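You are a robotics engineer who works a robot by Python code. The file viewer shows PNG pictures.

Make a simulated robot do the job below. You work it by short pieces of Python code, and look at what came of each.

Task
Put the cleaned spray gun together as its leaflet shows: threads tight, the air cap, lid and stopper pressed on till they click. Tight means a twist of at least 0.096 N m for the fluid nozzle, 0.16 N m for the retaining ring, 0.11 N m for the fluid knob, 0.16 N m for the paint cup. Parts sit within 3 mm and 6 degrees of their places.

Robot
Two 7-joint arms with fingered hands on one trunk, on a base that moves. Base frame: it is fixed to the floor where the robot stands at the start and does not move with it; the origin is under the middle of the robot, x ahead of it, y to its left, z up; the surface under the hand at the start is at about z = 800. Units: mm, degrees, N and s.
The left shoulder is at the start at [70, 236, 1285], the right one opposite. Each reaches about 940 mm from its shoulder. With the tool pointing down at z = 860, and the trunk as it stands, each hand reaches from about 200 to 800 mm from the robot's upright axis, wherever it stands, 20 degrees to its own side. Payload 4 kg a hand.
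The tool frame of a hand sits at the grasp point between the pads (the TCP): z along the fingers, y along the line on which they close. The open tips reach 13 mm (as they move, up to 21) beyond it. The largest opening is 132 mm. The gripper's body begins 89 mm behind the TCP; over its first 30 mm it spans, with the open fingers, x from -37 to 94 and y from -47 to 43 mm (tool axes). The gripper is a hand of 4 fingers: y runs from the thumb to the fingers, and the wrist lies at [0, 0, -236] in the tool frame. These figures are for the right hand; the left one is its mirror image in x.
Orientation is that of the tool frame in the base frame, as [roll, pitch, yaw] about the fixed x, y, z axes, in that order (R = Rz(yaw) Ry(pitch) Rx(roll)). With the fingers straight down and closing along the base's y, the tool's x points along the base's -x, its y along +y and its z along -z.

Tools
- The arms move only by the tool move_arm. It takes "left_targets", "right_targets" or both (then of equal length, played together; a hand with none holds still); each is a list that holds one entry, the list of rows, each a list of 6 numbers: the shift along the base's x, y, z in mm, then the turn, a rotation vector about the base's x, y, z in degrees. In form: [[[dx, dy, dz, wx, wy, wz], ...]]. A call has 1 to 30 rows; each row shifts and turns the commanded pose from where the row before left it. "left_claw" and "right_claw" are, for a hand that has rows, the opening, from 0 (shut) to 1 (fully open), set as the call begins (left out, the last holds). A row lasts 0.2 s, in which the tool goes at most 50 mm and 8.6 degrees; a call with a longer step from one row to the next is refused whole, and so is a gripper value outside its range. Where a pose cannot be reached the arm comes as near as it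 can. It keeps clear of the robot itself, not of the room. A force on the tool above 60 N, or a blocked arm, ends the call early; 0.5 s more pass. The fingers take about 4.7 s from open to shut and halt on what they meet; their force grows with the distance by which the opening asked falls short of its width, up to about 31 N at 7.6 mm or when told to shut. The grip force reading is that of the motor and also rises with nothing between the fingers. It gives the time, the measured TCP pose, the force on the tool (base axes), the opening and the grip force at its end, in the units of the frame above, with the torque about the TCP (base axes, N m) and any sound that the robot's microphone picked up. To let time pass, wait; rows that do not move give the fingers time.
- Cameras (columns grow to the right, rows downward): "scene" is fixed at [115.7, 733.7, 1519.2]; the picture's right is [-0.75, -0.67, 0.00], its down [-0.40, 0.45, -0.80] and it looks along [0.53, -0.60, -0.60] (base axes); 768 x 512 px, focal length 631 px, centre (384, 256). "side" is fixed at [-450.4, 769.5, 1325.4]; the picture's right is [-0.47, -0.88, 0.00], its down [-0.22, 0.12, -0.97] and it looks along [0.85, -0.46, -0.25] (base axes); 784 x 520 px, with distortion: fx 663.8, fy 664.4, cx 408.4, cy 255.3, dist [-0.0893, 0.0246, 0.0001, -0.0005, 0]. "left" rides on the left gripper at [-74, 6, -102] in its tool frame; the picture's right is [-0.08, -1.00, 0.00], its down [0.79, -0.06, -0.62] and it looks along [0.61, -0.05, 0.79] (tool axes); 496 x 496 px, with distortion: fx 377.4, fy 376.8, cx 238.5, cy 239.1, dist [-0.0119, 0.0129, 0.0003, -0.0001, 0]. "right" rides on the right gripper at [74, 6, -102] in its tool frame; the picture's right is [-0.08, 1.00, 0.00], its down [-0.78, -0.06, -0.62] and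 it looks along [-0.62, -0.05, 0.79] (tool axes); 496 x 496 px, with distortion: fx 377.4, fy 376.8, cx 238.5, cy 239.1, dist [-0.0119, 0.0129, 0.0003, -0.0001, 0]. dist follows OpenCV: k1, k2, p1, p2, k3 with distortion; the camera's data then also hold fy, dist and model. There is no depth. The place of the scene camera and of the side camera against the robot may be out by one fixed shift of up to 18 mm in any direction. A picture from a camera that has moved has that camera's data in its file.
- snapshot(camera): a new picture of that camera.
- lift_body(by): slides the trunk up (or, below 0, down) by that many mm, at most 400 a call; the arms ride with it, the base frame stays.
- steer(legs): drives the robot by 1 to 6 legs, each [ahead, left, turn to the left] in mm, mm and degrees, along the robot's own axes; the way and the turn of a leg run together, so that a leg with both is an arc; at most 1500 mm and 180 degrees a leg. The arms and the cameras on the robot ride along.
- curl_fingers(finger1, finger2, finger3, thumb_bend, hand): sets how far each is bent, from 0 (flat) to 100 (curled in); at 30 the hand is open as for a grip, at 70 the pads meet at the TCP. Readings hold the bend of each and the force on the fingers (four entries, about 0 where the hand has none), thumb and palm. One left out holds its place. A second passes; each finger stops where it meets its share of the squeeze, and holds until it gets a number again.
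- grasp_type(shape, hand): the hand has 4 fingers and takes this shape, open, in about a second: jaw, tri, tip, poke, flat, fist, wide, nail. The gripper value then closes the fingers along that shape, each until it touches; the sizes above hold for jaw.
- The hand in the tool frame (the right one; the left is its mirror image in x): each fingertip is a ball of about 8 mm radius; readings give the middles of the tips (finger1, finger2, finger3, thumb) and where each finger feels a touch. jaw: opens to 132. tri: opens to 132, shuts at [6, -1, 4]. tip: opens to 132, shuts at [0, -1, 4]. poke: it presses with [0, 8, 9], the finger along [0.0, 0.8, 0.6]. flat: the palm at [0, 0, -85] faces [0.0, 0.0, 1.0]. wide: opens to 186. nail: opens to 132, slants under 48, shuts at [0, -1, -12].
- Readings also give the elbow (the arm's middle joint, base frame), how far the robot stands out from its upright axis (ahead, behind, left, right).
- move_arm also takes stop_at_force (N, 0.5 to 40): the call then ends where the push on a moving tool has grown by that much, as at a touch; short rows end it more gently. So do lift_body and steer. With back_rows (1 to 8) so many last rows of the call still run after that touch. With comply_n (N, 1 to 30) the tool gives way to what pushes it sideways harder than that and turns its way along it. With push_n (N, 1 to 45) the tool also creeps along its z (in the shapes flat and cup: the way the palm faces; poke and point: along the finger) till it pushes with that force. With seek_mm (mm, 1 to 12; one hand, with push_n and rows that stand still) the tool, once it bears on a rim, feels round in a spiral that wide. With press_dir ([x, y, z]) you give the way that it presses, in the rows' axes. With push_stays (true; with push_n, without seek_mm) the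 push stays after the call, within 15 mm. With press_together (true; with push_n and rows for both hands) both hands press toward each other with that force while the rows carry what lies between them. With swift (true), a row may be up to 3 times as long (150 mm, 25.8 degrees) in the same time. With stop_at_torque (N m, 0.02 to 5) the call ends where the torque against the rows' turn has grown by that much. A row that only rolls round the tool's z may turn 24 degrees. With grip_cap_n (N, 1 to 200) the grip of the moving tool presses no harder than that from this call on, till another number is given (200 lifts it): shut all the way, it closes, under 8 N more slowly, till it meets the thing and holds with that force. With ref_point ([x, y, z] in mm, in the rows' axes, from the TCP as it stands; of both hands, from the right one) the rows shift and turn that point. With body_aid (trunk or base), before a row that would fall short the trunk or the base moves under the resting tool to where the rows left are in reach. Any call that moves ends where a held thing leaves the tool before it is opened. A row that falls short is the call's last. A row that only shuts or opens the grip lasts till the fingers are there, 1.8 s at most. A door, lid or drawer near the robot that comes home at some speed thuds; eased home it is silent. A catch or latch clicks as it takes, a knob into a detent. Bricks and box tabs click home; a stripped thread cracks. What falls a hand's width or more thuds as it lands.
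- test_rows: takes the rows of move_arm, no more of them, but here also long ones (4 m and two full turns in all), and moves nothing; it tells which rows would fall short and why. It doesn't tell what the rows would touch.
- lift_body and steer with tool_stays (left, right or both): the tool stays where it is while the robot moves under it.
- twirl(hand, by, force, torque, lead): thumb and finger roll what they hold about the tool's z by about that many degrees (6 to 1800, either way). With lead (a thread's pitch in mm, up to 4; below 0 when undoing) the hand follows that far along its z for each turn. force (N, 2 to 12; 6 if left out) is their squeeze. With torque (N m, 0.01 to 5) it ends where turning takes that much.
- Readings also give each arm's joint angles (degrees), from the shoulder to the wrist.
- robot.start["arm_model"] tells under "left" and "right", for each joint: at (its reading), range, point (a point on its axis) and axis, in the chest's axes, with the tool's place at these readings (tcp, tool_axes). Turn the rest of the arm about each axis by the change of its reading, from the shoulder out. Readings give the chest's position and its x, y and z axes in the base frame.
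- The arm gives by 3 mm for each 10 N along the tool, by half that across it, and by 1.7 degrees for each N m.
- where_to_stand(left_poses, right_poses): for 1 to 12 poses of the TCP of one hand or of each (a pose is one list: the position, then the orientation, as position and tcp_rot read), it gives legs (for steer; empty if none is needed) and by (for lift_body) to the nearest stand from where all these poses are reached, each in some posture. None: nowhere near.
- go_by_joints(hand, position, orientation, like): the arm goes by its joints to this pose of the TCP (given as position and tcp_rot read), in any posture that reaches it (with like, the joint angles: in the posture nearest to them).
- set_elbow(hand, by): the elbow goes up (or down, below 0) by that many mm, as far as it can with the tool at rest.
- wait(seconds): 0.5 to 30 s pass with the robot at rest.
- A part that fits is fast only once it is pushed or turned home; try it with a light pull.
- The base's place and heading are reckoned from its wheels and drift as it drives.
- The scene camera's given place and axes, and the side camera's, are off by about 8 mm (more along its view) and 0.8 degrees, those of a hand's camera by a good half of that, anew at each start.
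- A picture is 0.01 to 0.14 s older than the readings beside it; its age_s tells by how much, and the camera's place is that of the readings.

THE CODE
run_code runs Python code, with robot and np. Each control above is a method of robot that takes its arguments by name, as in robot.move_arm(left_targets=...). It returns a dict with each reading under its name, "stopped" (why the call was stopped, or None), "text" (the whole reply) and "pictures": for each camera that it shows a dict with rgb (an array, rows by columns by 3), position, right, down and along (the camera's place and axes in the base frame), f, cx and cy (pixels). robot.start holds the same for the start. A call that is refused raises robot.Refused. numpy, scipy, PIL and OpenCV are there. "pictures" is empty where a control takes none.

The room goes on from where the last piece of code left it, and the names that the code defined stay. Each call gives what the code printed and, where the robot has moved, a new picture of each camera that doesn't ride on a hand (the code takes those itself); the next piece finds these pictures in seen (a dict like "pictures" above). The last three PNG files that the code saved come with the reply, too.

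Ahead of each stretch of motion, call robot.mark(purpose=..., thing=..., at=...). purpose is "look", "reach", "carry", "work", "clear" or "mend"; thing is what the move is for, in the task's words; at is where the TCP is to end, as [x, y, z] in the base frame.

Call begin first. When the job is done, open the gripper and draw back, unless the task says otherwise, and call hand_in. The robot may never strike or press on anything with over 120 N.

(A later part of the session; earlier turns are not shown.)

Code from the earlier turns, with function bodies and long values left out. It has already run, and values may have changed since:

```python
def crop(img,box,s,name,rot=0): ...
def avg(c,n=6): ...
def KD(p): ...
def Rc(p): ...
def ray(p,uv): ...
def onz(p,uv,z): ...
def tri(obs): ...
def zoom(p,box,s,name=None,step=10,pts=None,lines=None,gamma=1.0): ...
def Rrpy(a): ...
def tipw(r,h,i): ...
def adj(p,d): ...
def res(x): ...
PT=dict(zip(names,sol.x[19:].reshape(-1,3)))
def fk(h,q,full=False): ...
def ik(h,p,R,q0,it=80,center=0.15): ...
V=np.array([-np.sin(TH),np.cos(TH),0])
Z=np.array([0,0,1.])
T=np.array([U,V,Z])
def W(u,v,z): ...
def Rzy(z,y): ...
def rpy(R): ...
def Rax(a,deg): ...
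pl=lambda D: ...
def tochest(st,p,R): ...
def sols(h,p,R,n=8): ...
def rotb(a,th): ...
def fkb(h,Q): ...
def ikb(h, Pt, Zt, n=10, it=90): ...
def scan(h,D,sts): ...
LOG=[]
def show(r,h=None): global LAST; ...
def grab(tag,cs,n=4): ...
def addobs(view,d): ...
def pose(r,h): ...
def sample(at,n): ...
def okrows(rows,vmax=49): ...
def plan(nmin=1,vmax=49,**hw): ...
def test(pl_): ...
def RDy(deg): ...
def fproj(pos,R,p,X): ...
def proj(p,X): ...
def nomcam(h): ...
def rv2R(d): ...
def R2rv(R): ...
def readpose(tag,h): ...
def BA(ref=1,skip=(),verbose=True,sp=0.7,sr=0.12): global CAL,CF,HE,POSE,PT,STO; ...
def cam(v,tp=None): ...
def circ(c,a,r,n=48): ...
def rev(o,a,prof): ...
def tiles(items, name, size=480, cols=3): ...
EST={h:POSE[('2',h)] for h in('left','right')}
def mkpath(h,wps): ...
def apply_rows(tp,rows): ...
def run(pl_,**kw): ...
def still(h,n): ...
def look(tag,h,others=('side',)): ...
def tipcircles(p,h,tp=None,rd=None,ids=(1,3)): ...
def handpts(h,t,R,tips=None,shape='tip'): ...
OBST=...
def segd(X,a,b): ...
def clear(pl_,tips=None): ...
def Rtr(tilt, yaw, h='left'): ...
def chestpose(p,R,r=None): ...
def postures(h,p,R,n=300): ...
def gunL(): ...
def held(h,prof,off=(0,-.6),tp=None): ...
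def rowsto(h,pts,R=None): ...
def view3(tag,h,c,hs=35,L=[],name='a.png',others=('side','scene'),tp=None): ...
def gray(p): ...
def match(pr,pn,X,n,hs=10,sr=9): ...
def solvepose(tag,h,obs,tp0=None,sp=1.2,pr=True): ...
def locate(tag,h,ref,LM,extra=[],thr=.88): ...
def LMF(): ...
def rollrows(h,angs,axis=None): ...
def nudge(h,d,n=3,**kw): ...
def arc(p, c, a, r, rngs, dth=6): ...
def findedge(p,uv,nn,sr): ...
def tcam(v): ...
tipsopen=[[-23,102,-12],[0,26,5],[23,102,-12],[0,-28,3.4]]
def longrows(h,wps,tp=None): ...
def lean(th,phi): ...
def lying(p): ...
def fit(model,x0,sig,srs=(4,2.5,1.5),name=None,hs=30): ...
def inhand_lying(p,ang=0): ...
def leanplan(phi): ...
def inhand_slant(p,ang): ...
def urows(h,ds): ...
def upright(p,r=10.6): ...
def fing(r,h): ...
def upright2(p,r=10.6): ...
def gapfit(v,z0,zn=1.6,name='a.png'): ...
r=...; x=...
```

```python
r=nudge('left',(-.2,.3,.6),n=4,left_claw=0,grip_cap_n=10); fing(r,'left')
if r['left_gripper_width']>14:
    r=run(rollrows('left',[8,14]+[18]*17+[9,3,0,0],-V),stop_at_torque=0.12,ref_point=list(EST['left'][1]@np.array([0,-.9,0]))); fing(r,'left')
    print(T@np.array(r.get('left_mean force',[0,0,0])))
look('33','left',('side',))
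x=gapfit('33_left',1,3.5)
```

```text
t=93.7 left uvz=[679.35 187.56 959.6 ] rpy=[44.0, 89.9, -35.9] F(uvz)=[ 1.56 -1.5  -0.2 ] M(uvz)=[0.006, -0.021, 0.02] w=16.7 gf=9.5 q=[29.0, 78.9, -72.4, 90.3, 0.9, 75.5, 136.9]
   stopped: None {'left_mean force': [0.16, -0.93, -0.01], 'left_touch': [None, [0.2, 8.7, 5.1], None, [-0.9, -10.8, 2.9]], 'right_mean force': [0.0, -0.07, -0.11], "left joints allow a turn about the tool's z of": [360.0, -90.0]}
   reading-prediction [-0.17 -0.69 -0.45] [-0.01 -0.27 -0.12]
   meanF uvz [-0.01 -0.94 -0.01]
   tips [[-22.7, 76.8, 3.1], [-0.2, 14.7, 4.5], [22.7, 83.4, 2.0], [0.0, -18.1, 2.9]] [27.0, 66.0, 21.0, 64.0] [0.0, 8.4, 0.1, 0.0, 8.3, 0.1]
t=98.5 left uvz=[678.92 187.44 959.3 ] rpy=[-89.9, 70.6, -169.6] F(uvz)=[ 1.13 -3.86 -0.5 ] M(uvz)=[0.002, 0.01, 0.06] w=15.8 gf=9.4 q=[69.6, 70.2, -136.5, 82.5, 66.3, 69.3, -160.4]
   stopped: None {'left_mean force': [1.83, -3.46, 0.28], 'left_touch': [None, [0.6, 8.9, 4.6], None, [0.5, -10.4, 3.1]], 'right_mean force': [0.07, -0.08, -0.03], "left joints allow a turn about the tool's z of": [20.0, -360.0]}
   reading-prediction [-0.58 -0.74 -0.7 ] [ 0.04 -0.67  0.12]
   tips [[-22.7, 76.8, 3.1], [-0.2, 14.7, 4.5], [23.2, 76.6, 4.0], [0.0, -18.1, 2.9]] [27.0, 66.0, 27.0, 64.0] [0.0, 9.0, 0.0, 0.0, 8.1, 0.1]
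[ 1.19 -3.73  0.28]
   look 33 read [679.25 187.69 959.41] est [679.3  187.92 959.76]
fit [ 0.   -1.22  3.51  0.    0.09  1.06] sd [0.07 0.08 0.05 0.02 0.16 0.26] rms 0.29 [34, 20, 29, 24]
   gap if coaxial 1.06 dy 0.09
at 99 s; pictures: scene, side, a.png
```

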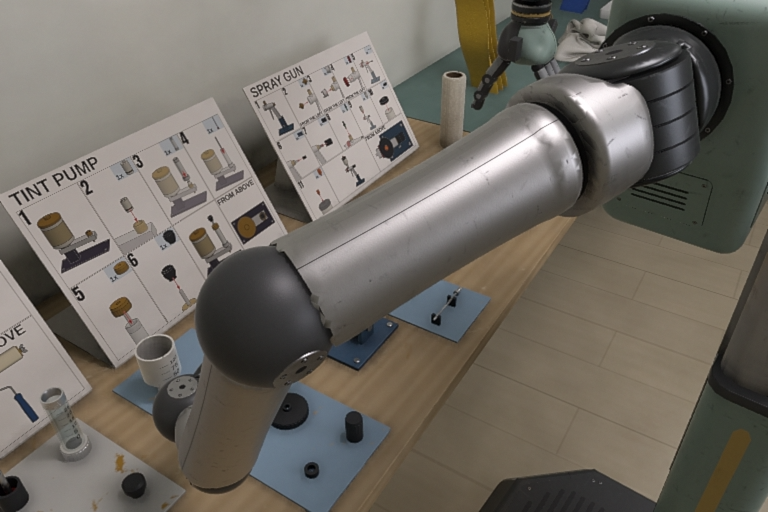

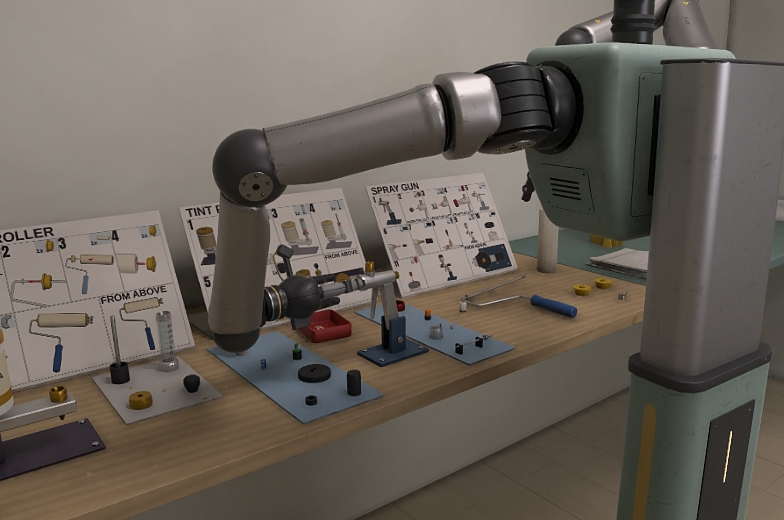

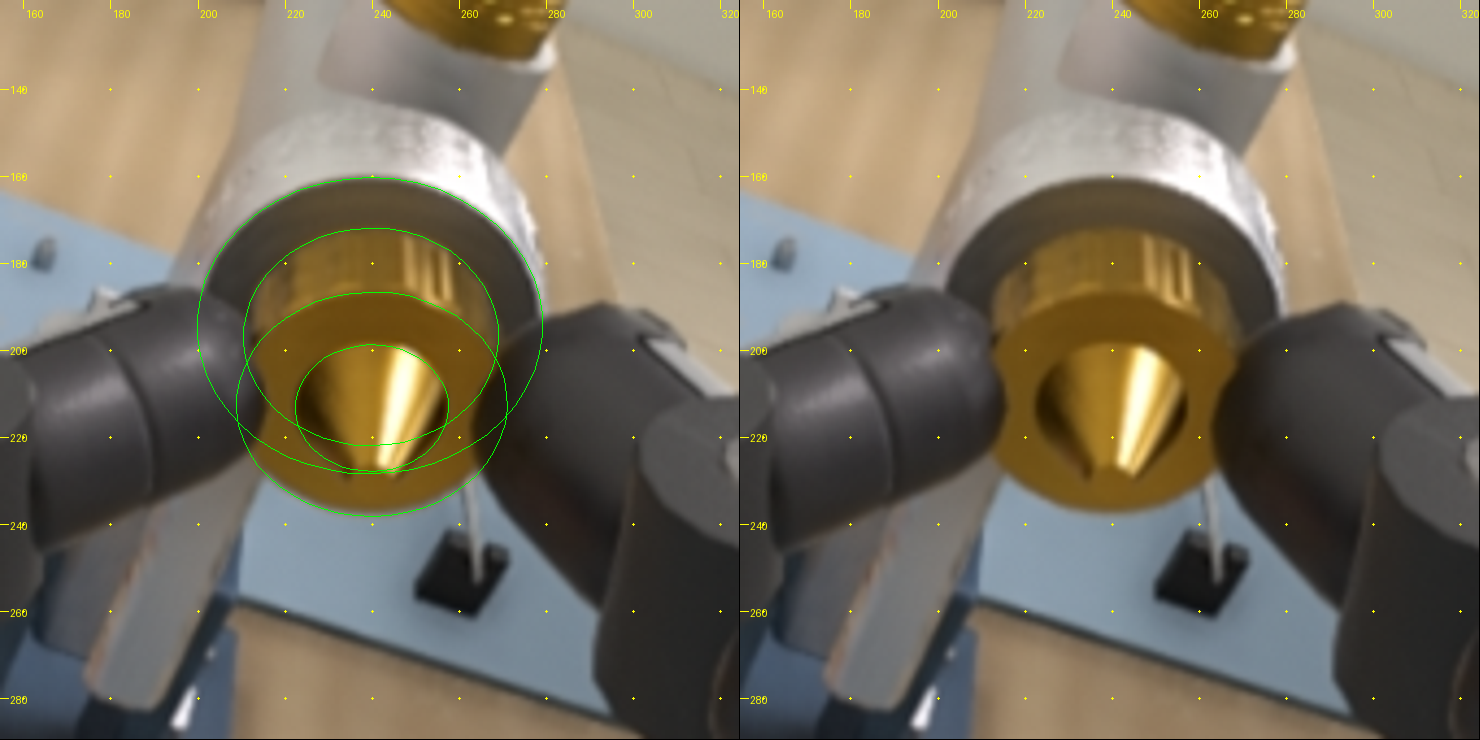

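```python
def prof(total,step=23.8,ease=(.5,.85),end=(.7,.35)):
    sg=np.sign(total); n=max(0,int(np.ceil(abs(total)/step-sum(ease)-sum(end))))
    w=np.array(list(ease)+[1]*n+list(end)); return list(total*w/w.sum())
def windback(h,deg,axis,claw,off=(0,-.9)):
    return run(rollrows(h,[0,0,0]+prof(-deg),axis),ref_point=list(EST[h][1]@np.r_[off,0]),**{h+'_claw':claw})
r=run(still('left',1),left_claw=0.24); fing(r,'left')
assert r['left_gripper_width']>26
r=run(rollrows('left',prof(-340),-V),ref_point=list(EST['left'][1]@np.array([0,-.9,0])))
look('34','left',('side',)); EST['left']=locate('34','left','6_left',LMF())
d=T@(W(679.8,187.5,960.3)-EST['left'][0]); print(d)
r=nudge('left',np.clip(d*.7,-1.2,1.2),n=3,left_claw=0,grip_cap_n=12); fing(r,'left')
if r['left_gripper_width']>13:
    r=run(rollrows('left',[8,14]+[18]*10+[14]+[10]*12+[4,0,0],-V),stop_at_torque=0.11,ref_point=list(EST['left'][1]@np.array([0,-.9,0]))); fing(r,'left')
    print(T@np.array(r.get('left_mean force',[0,0,0])))
look('35','left',('side',))
x=gapfit('35_left',.2,4.5)
```

```text
t=100.6 left uvz=[680.26 188.11 959.3 ] rpy=[-89.7, 70.5, -169.4] F(uvz)=[ 0.14  0.79 -0.8 ] M(uvz)=[0.004, 0.02, -0.02] w=32.4 gf=0.1 q=[69.4, 70.2, -136.2, 82.3, 66.4, 69.3, -160.0]
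   stopped: None {'left_mean force': [0.12, -0.5, 0.23], 'right_mean force': [-0.01, 0.19, -0.16], "left joints allow a turn about the tool's z of": [20.0, -360.0]}
   reading-prediction [ 0.96  0.19 -0.46] [-0.05 -0.23  0.07]
   tips [[-23.3, 102.0, -11.6], [0.7, 24.5, 4.9], [23.5, 102.2, -11.8], [0.4, -26.1, 4.0]] [2.0, 61.0, 1.0, 60.0] [0.0, 0.1, 0.1, 0.1, 0.1, 0.2]
t=104.3 left uvz=[680.02 188.46 959.7 ] rpy=[-98.6, 89.9, -178.2] F(uvz)=[ 2.   -0.16  0.  ] M(uvz)=[-0.005, 0.031, 0.05] w=32.4 gf=0.1 q=[18.8, 77.7, -57.2, 90.0, -13.4, 75.2, 127.6]
   stopped: None {"left joints allow a turn about the tool's z of": [360.0, -90.0]}
   reading-prediction [ 0.63  0.52 -0.01] [0.11 0.48 0.15]
   look 34 read [679.98 188.45 959.87] est [679.61 188.12 959.71]
   located 34 [679.94 188.68 960.23] sd [0.14 0.38 0.22] drot [ 0.07  0.05 -0.  ] {'s_nl': [-0.0, 0.3], 's_fl': [0.0, 0.1], 's_fr': [0.3, -0.0], 'rm_nr': [-0.7, -0.0], 'stopper': [0.3, -0.0], 'inletb': [-0.1, -0.1]}
[-0.14 -1.18  0.07]
t=106.4 left uvz=[681.09 187.05 958.6 ] rpy=[102.1, 89.7, 22.4] F(uvz)=[ 0.55 -2.03 -0.2 ] M(uvz)=[-0.038, 0.017, 0.02] w=15.7 gf=11.9 q=[18.8, 77.7, -57.2, 90.1, -13.3, 75.0, 127.4]
   stopped: None {'left_mean force': [0.14, -0.38, 0.16], 'left_touch': [None, [-0.1, 9.3, 5.2], None, [0.5, -11.2, 2.8]], 'right_mean force': [0.08, -0.12, -0.26], "left joints allow a turn about the tool's z of": [360.0, -90.0]}
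   reading-prediction [ 1.25 -0.81 -1.68] [-0.03 -0.44 -0.03]
   meanF uvz [ 0.07 -0.4   0.16]
   tips [[-22.4, 84.1, 0.5], [0.1, 15.0, 4.8], [23.1, 85.8, 0.7], [-0.3, -18.3, 3.4]] [20.0, 66.0, 18.0, 65.0] [0.0, 10.9, 0.1, 0.0, 10.9, 0.0]
t=112.1 left uvz=[680.84 186.79 958.7 ] rpy=[-89.8, 70.7, -169.5] F(uvz)=[-0.79 -3.82 -0.3 ] M(uvz)=[0.02, -0.004, -0.01] w=15.1 gf=11.9 q=[70.3, 70.4, -137.0, 82.9, 65.9, 69.1, -160.8]
   stopped: None {'left_mean force': [-0.89, -3.17, 0.18], 'left_touch': [None, [-0.3, 9.9, 5.3], None, [-0.3, -11.3, 3.8]], 'right_mean force': [0.04, 0.02, -0.34], "left joints allow a turn about the tool's z of": [20.0, -360.0]}
   reading-prediction [ 0.87 -0.99 -1.41] [-0.18 -0.63  0.03]
   tips [[-22.6, 78.5, 2.5], [0.1, 15.0, 4.8], [22.5, 81.8, 1.5], [-0.3, -18.3, 3.4]] [27.0, 66.0, 22.0, 65.0] [0.0, 10.5, 0.0, 0.0, 10.4, 0.0]
[-1.44 -2.96  0.18]
   look 35 read [680.05 186.61 959.52] est [680.27 187.43 959.62]
fit [ 0.62 -1.18  4.5   0.    0.1   0.27] sd [0.07 0.08 0.05 0.02 0.15 0.26] rms 0.23 [33, 20, 28, 24]
   gap if coaxial 0.27 dy 0.1
at 112 s; pictures: scene, side, a.png
```

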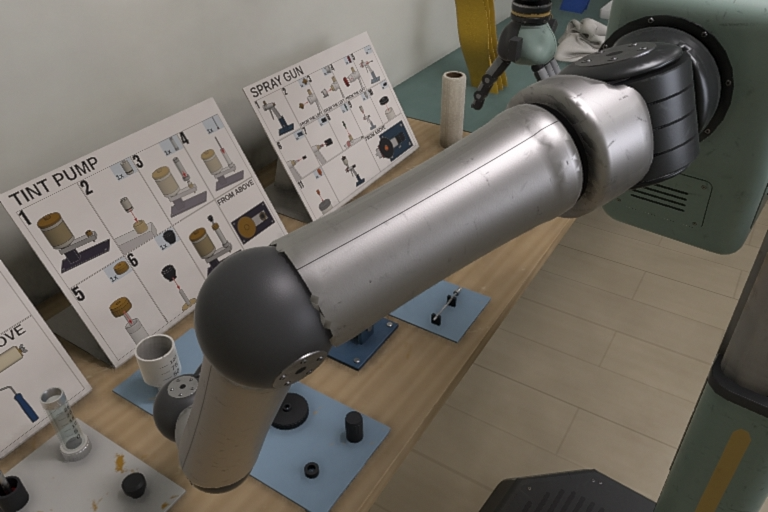

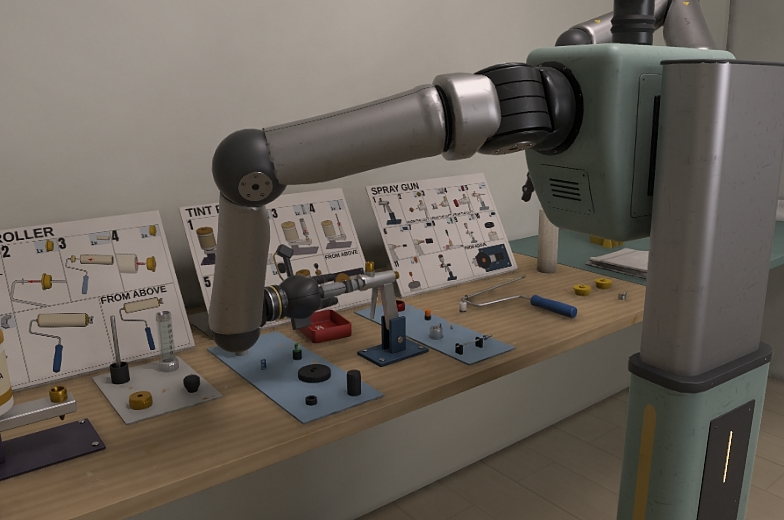

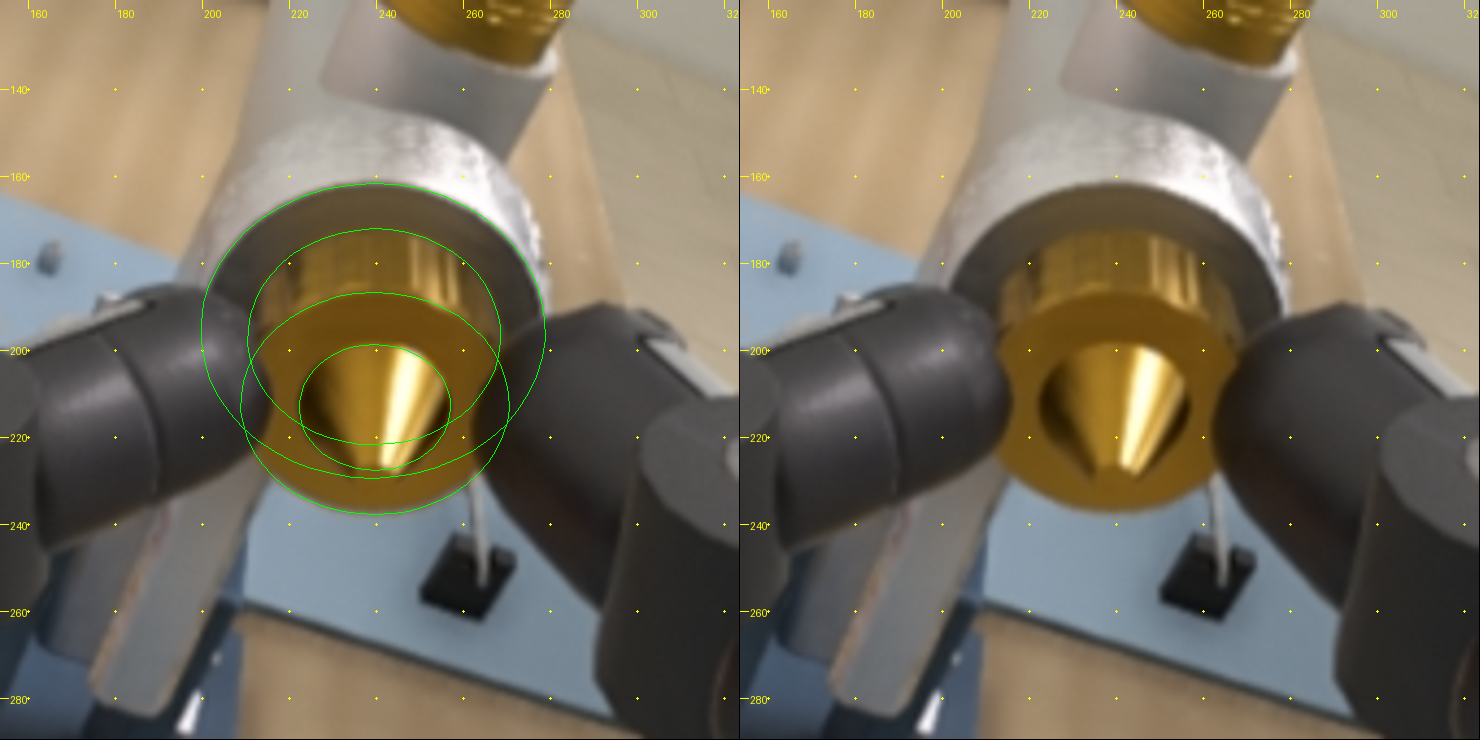

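```python
r=run(still('left',1),left_claw=0.24)
assert r['left_gripper_width']>26
r=run(rollrows('left',prof(-250),-V),ref_point=list(EST['left'][1]@np.array([0,-.9,0])))
look('36','left',('side',)); x=gapfit('36_left',.2,4.7)
d=EST['left'][1]@np.array([x[0],x[1]+.8,0]); print(T@d)
r=nudge('left',np.clip(T@d*.6,-1.2,1.2),n=3,left_claw=0,grip_cap_n=14); fing(r,'left')
if r['left_gripper_width']>12:
    r=run(rollrows('left',[6]+[9]*26+[5,0,0],-V),stop_at_torque=0.11,ref_point=list(EST['left'][1]@np.array([0,-.9,0]))); fing(r,'left')
    print(T@np.array(r.get('left_mean force',[0,0,0])))
look('37','left',('side',))
x=gapfit('37_left',0,4.5)
```

```text
t=113.8 left uvz=[679.54 186.92 960.5 ] rpy=[-89.4, 70.3, -169.3] F(uvz)=[-0.07 -0.39 -0.1 ] M(uvz)=[-0.031, -0.005, 0.01] w=30.5 gf=0.1 q=[70.0, 70.5, -136.6, 82.9, 65.9, 69.3, -160.3]
   stopped: None {'left_mean force': [-0.27, -0.89, -0.76], 'right_mean force': [0.1, 0.01, -0.02], "left joints allow a turn about the tool's z of": [20.0, -360.0]}
   reading-prediction [-0.73 -0.51  0.88] [-0.23  0.09 -0.16]
t=117.0 left uvz=[677.43 188.72 961.5 ] rpy=[90.1, -0.1, 10.0] F(uvz)=[-0.11  0.53 -1.  ] M(uvz)=[0.018, -0.013, 0.0] w=30.5 gf=0.0 q=[32.2, 79.6, -76.6, 91.0, 3.8, 75.2, 48.9]
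   stopped: None {"left joints allow a turn about the tool's z of": [270.0, -180.0]}
   reading-prediction [-2.77  1.34  1.79] [ 0.08  0.24 -0.11]
   look 36 read [677.11 188.15 961.52] est [677.43 188.72 961.5 ]
fit [ 1.48 -1.47  4.7   0.   -0.09  0.18] sd [0.08 0.08 0.05 0.02 0.17 0.26] rms 0.25 [26, 18, 30, 21]
   gap if coaxial 0.18 dy -0.09
[ 1.48 -0.   -0.66]
t=118.3 left uvz=[677.6  187.98 960.9 ] rpy=[90.1, -0.3, 10.1] F(uvz)=[-1.82  0.63  0.5 ] M(uvz)=[0.002, 0.01, 0.01] w=16.5 gf=14.0 q=[32.3, 79.4, -76.6, 90.8, 3.7, 75.3, 48.7]
   stopped: None {'left_mean force': [-0.13, -0.83, 0.12], 'left_touch': [None, [-0.3, 8.9, 5.2], None, [0.3, -10.6, 4.4]], 'right_mean force': [-0.12, -0.11, 0.16], "left joints allow a turn about the tool's z of": [270.0, -180.0]}
   reading-prediction [-0.72 -0.74 -0.2 ] [-0.  -0.2  0.1]
   meanF uvz [-0.27 -0.79  0.12]
   tips [[-23.2, 96.7, -8.3], [-0.3, 13.4, 4.7], [22.9, 98.1, -8.2], [-0.3, -17.7, 3.6]] [7.0, 66.0, 6.0, 64.0] [0.1, 11.2, 0.1, 0.0, 10.8, 0.1]
t=122.0 left uvz=[677.96 187.71 960.3 ] rpy=[-90.3, -49.1, -169.8] F(uvz)=[-1.23 -1.2  -0.2 ] M(uvz)=[-0.003, 0.041, 0.0] w=15.9 gf=14.5 q=[57.0, 77.3, -111.8, 88.5, 33.3, 74.0, -62.6]
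   stopped: stopped in row 16 (left hand): the torque grew by the amount asked; the commanded pose is now the measured one {'left_touch': [None, [-0.7, 10.3, 4.5], None, [-0.5, -10.5, 5.1]], "left joints allow a turn about the tool's z of": [140.0, -310.0], 'stopped in row 16 (left hand)': 'the torque grew by the amount asked; the commanded pose is now the measured one'}
   reading-prediction [-0.29 -0.93 -0.78] [  0.49 114.3   -0.11]
   tips [[-22.3, 77.9, 2.9], [0.1, 15.1, 4.7], [22.3, 82.0, 4.0], [0.0, -16.3, 2.7]] [26.0, 66.0, 22.0, 65.0] [0.1, 13.6, 0.1, 0.0, 12.2, 0.0]
[0. 0. 0.]
   look 37 read [678.36 188.11 960.17] est [677.96 187.71 960.3 ]
fit [ 0.87 -0.84  4.51  0.   -0.03 -0.1 ] sd [0.07 0.08 0.05 0.02 0.17 0.26] rms 0.29 [31, 21, 31, 23]
   gap if coaxial -0.1 dy -0.03
at 122 s; pictures: scene, side, a.png
```

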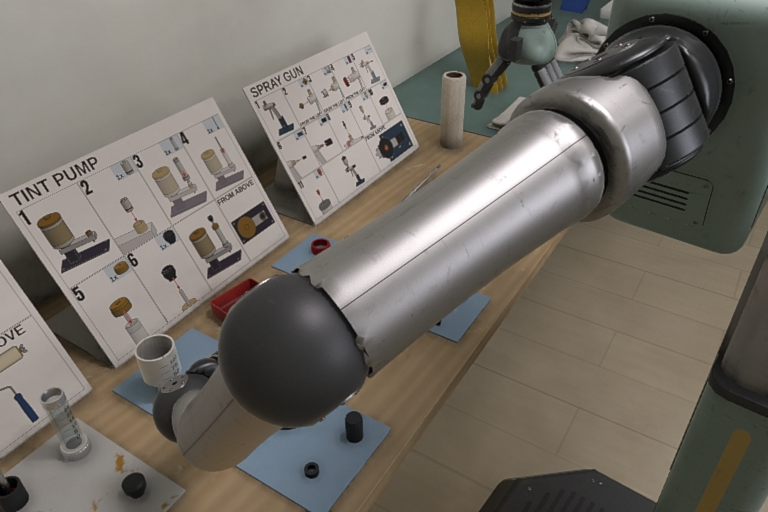

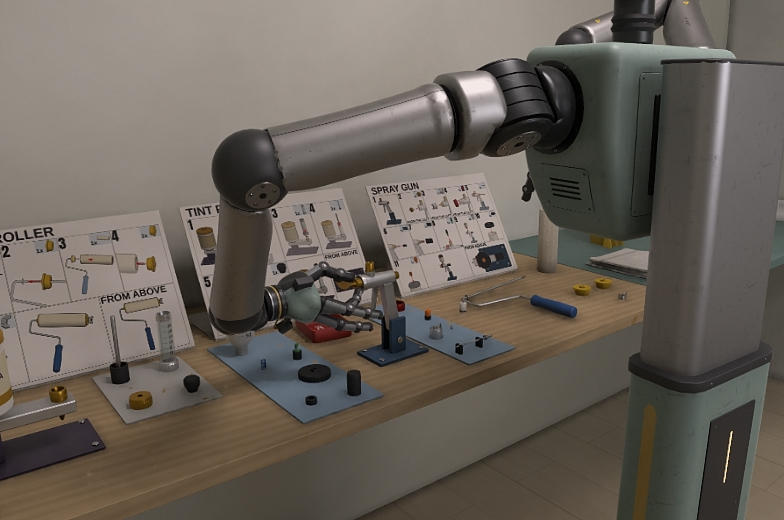

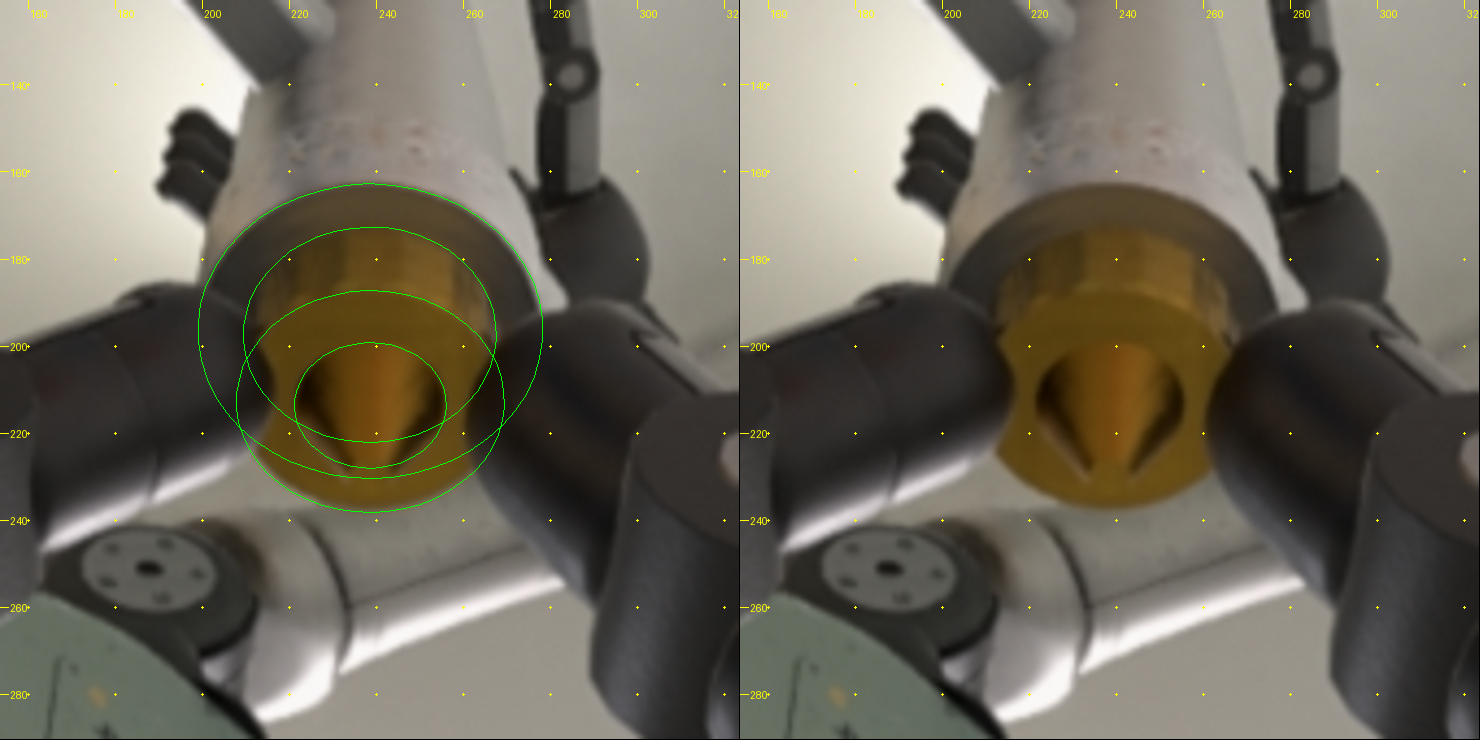

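```python
def snug(h,axis,goal,step=4,nmax=8,off=(0,-.9),**kw):
    tot=0; m=-np.array(LAST[h+'_ft_torque'])@axis
    for i in range(nmax):
        R0=pose(LAST,h)[1]
        r=robot.move_arm(**rollrows(h,[step/2,step/2],axis),stop_at_torque=float(max(.06,goal*1.35-max(m,0))),ref_point=list(EST[h][1]@np.r_[off,0]),**kw)
        globals()['LAST']=r; LOG.append(r); EST[h]=pose(r,h)
        tot+=R2rv(EST[h][1]@R0.T)@axis; m=-np.array(r[h+'_ft_torque'])@axis
        print(f"  t={r['t']} turned {tot:.1f} torque {m:.3f} F={T@np.array(r[h+'_contact_force'])} w={r[h+'_gripper_width']} gf={r[h+'_finger_force']}",r['stopped'],r.get('heard'),r.get(h+'_touch'))
        if m>=goal or r['stopped'] or r.get('heard'): break
    return r
r=snug('left',-V,0.145,nmax=5)
look('38','left',('side',))
tiles([(tcam(v),np.array([0,0,8.]),22,[]) for v in['37_left','38_left']],'a.png',size=740)
```

```text
t=122.7 turned 3.6 torque 0.143 F=[-1.11 -0.51 -0.2 ] w=15.9 gf=14.2 None None [None, [-0.9, 10.1, 4.7], None, [1.1, -11.5, 5.2]]
  t=123.8 turned 7.6 torque 0.117 F=[ 4.93 -0.28  1.2 ] w=15.9 gf=14.3 None None [None, [0.5, 10.5, 4.7], None, [1.1, -10.5, 4.5]]
  t=124.7 turned 11.6 torque 0.177 F=[ 4.41  0.22 -0.1 ] w=16.0 gf=13.8 None None [None, [0.0, 10.3, 5.2], None, [1.1, -10.7, 4.7]]
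   look 38 read [680.48 187.27 959.64] est [680.5  187.76 959.4 ]
at 125 s; pictures: scene, side, a.png
```

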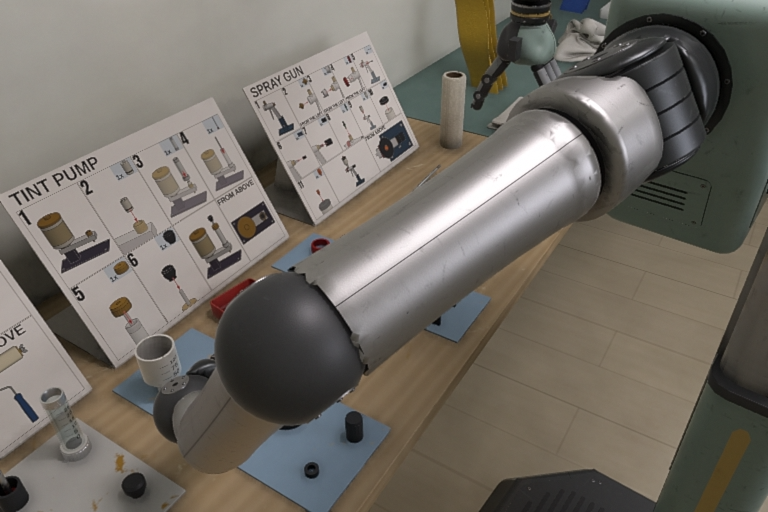

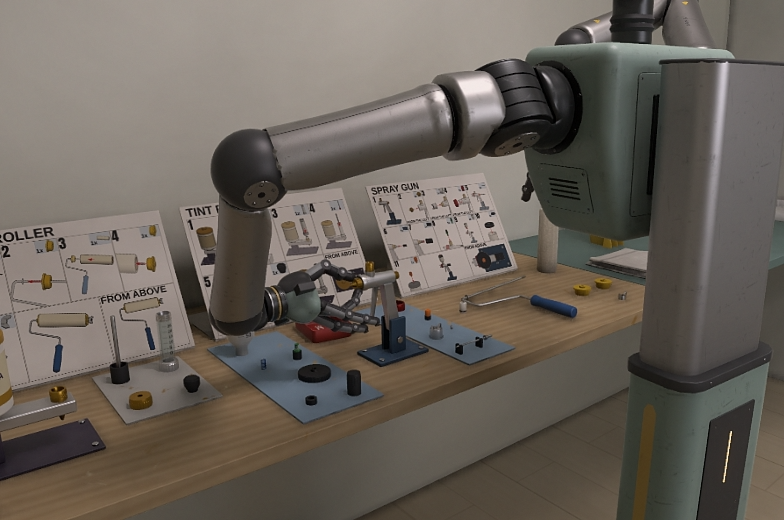

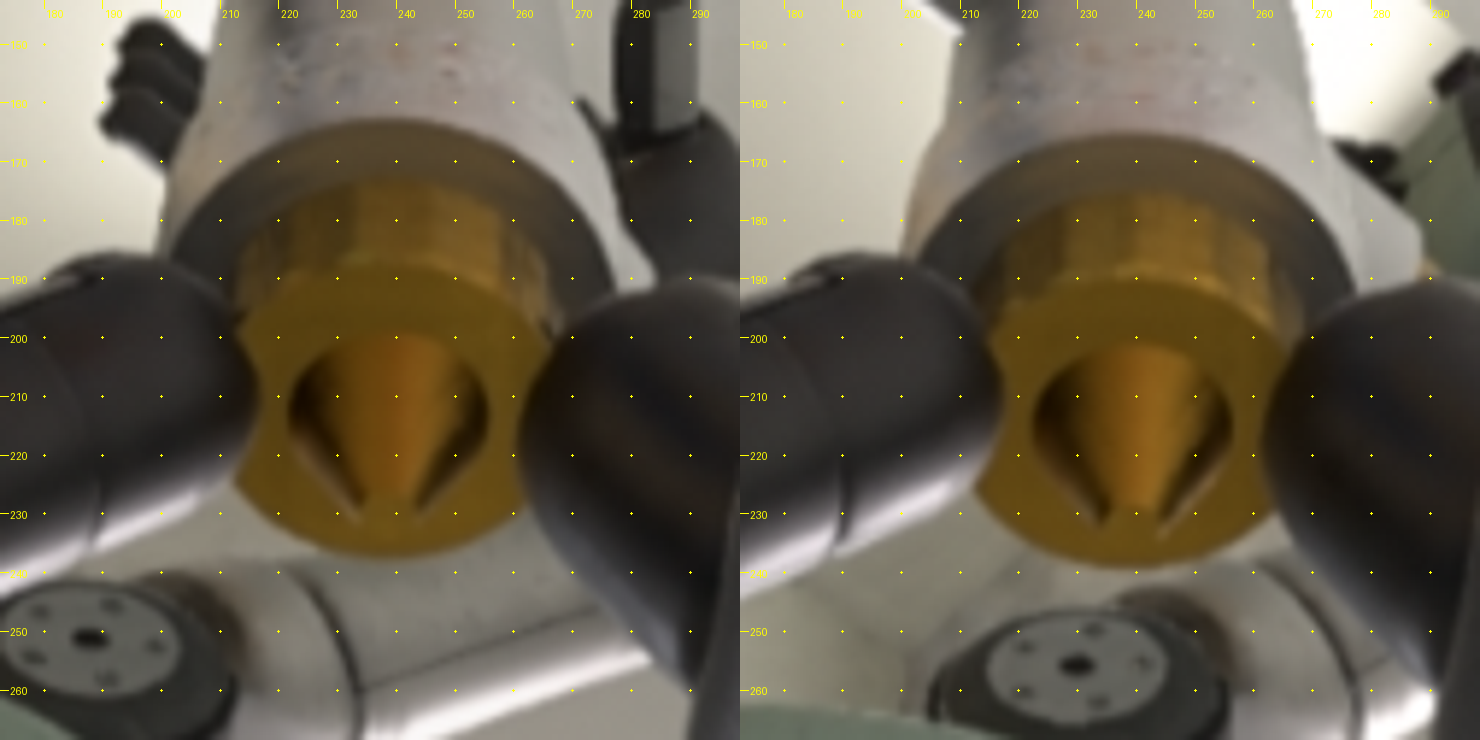

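```python
CP=PT['cap']
OBST['nozzle']=(W(679,173,960.5),W(679,184,960.5),10)
pl_=plan(left=[(W(678,212,972),Rtr(82,50)),(W(665,190,1030),Rtr(48,95)),(W(668,70,1025),Rtr(12,148)),(W(682,-12,945),Rtr(2,170)),(W(684.4,-21,880),RDy(180))]); test(pl_); clear(pl_,tipsopen)
CAP=[(0,2),(0,12.5),(-18,13),(-21,15)]
tiles([(cam(v),CP-8*Z,28,l) for l in (rev(CP,Z,CAP),[]) for v in['0_right','2_right','0_side','1_scene']],'a.png',cols=4,size=370)
```

```text
rows 22 every row is in reach
left fingertips at the last pose, as now bent (base frame): [[666.0, 19.0, 877.0], [678.0, 85.0, 875.0], [712.0, 23.0, 877.0], [673.0, 118.0, 876.0]]
left clearance {'barrel': (13, 0), 'inlet': (13, 13), 'grip': (39, 14), 'trigger': (31, 0), 'cap': (36, 21), 'nozzle': (6, 0)}
at 125 s; pictures: scene, side, a.png
```

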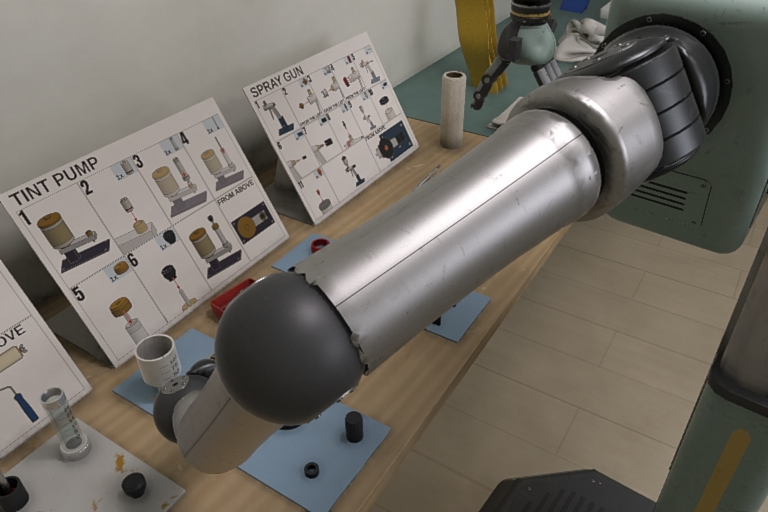

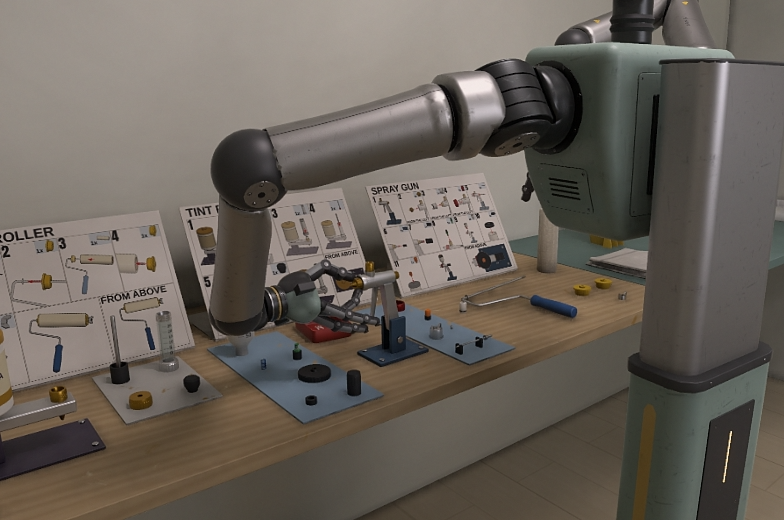

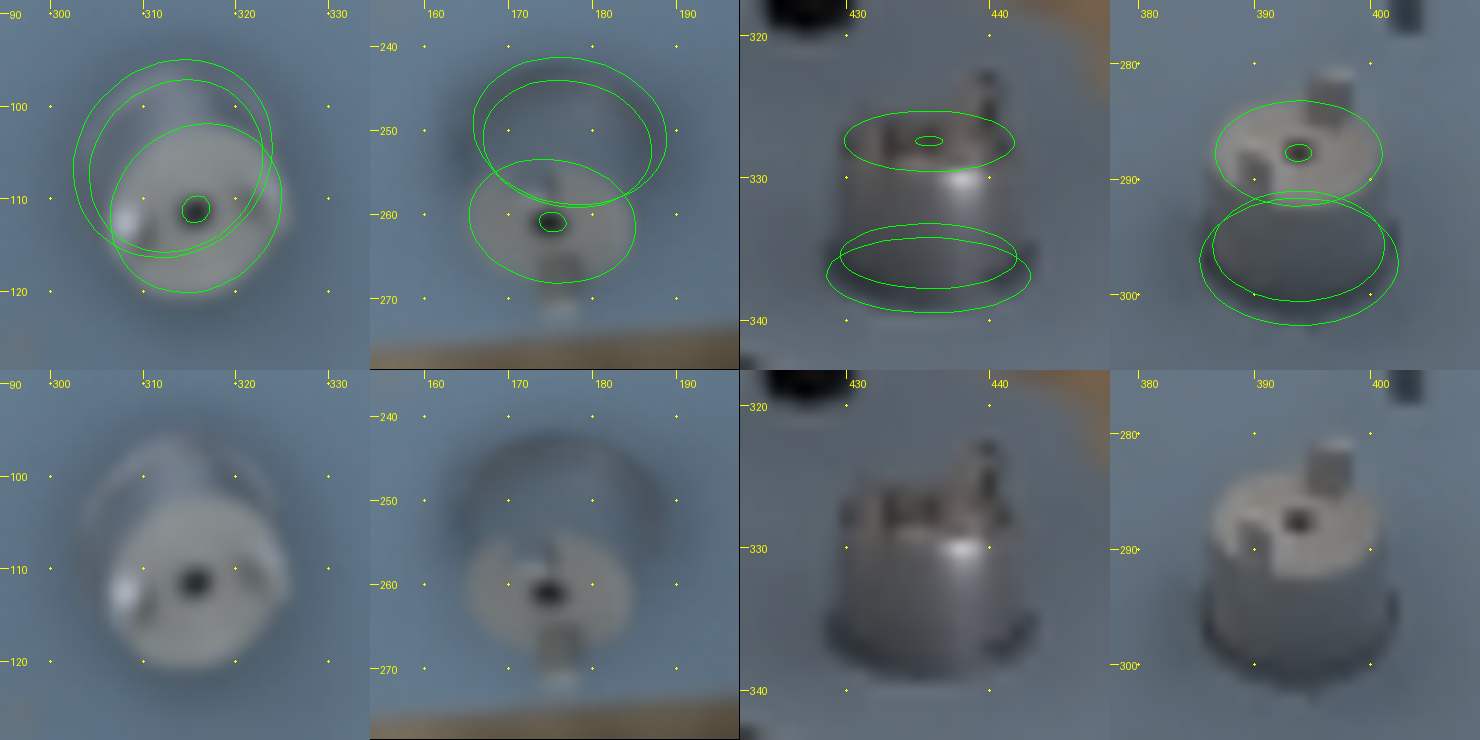

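```python
robot.mark(purpose='clear',thing='fluid nozzle',at=list(W(678,214,975)))
r=run(still('left',1),left_claw=0.22)
assert r['left_gripper_width']>25
robot.mark(purpose='reach',thing='air cap',at=list(W(684.4,-21,822)))
pl_=plan(left=[(W(677,216,973),Rtr(82,50)),(W(660,195,1040),Rtr(48,95)),(W(662,65,1038),Rtr(12,148)),(W(682,-14,945),Rtr(2,170)),(W(684.4,-21,865),RDy(180))]); clear(pl_,tipsopen)
s=robot.test_rows(**pl_)['text']; print(s)
if s.startswith('every'):
    r=run(pl_,left_claw=0.33)
    look('39','left',('side','scene','right'))
    p=cam('39_left')
    zoom(p,(0,0,496,496),3,'a.png',step=20,pts=proj(p,[PT[n] for n in PT]))
    tiles([(cam(v),W(679,180,962),35,[]) for v in['39_side','39_scene']],'b.png',size=500)
```

```text
t=127.3 left uvz=[680.84 187.9  959.7 ] rpy=[-90.2, -37.3, -169.4] F(uvz)=[0.12 0.08 0.4 ] M(uvz)=[0.012, 0.008, -0.01] w=29.5 gf=0.1 q=[58.3, 77.0, -114.1, 88.2, 35.9, 73.6, -72.7]
   stopped: None {'left_mean force': [0.7, 0.31, -0.28], 'right_mean force': [-0.16, -0.12, 0.06], "left joints allow a turn about the tool's z of": [130.0, -320.0]}
   reading-prediction [0.33 0.14 0.3 ] [ 0.16 -0.2   0.08]
left clearance {'barrel': (13, 0), 'inlet': (23, 13), 'grip': (41, 0), 'trigger': (31, 0), 'cap': (23, 22), 'nozzle': (6, 0)}
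every row is in reach
left fingertips at the last pose, as now bent (base frame): [[670.0, -5.0, 877.0], [679.0, 77.0, 859.0], [716.0, 4.0, 876.0], [671.0, 124.0, 860.0]]
t=133.0 left uvz=[685.02 -20.94 863.4 ] rpy=[179.8, 0.1, 9.8] F(uvz)=[ 0.76  0.27 -0.2 ] M(uvz)=[-0.005, -0.03, 0.03] w=42.9 gf=0.0 q=[92.8, 24.0, -114.0, 111.6, -67.6, -5.9, 90.6]
   stopped: None {"left joints allow a turn about the tool's z of": [270.0, -80.0]}
   reading-prediction [ 0.62  0.06 -1.6 ] [-0.2  0.1 -0.4]
   look 39 read [684.26 -20.8  863.15] est [684.62 -20.98 864.44]
at 133 s; pictures: scene, side, a.png, b.png
```

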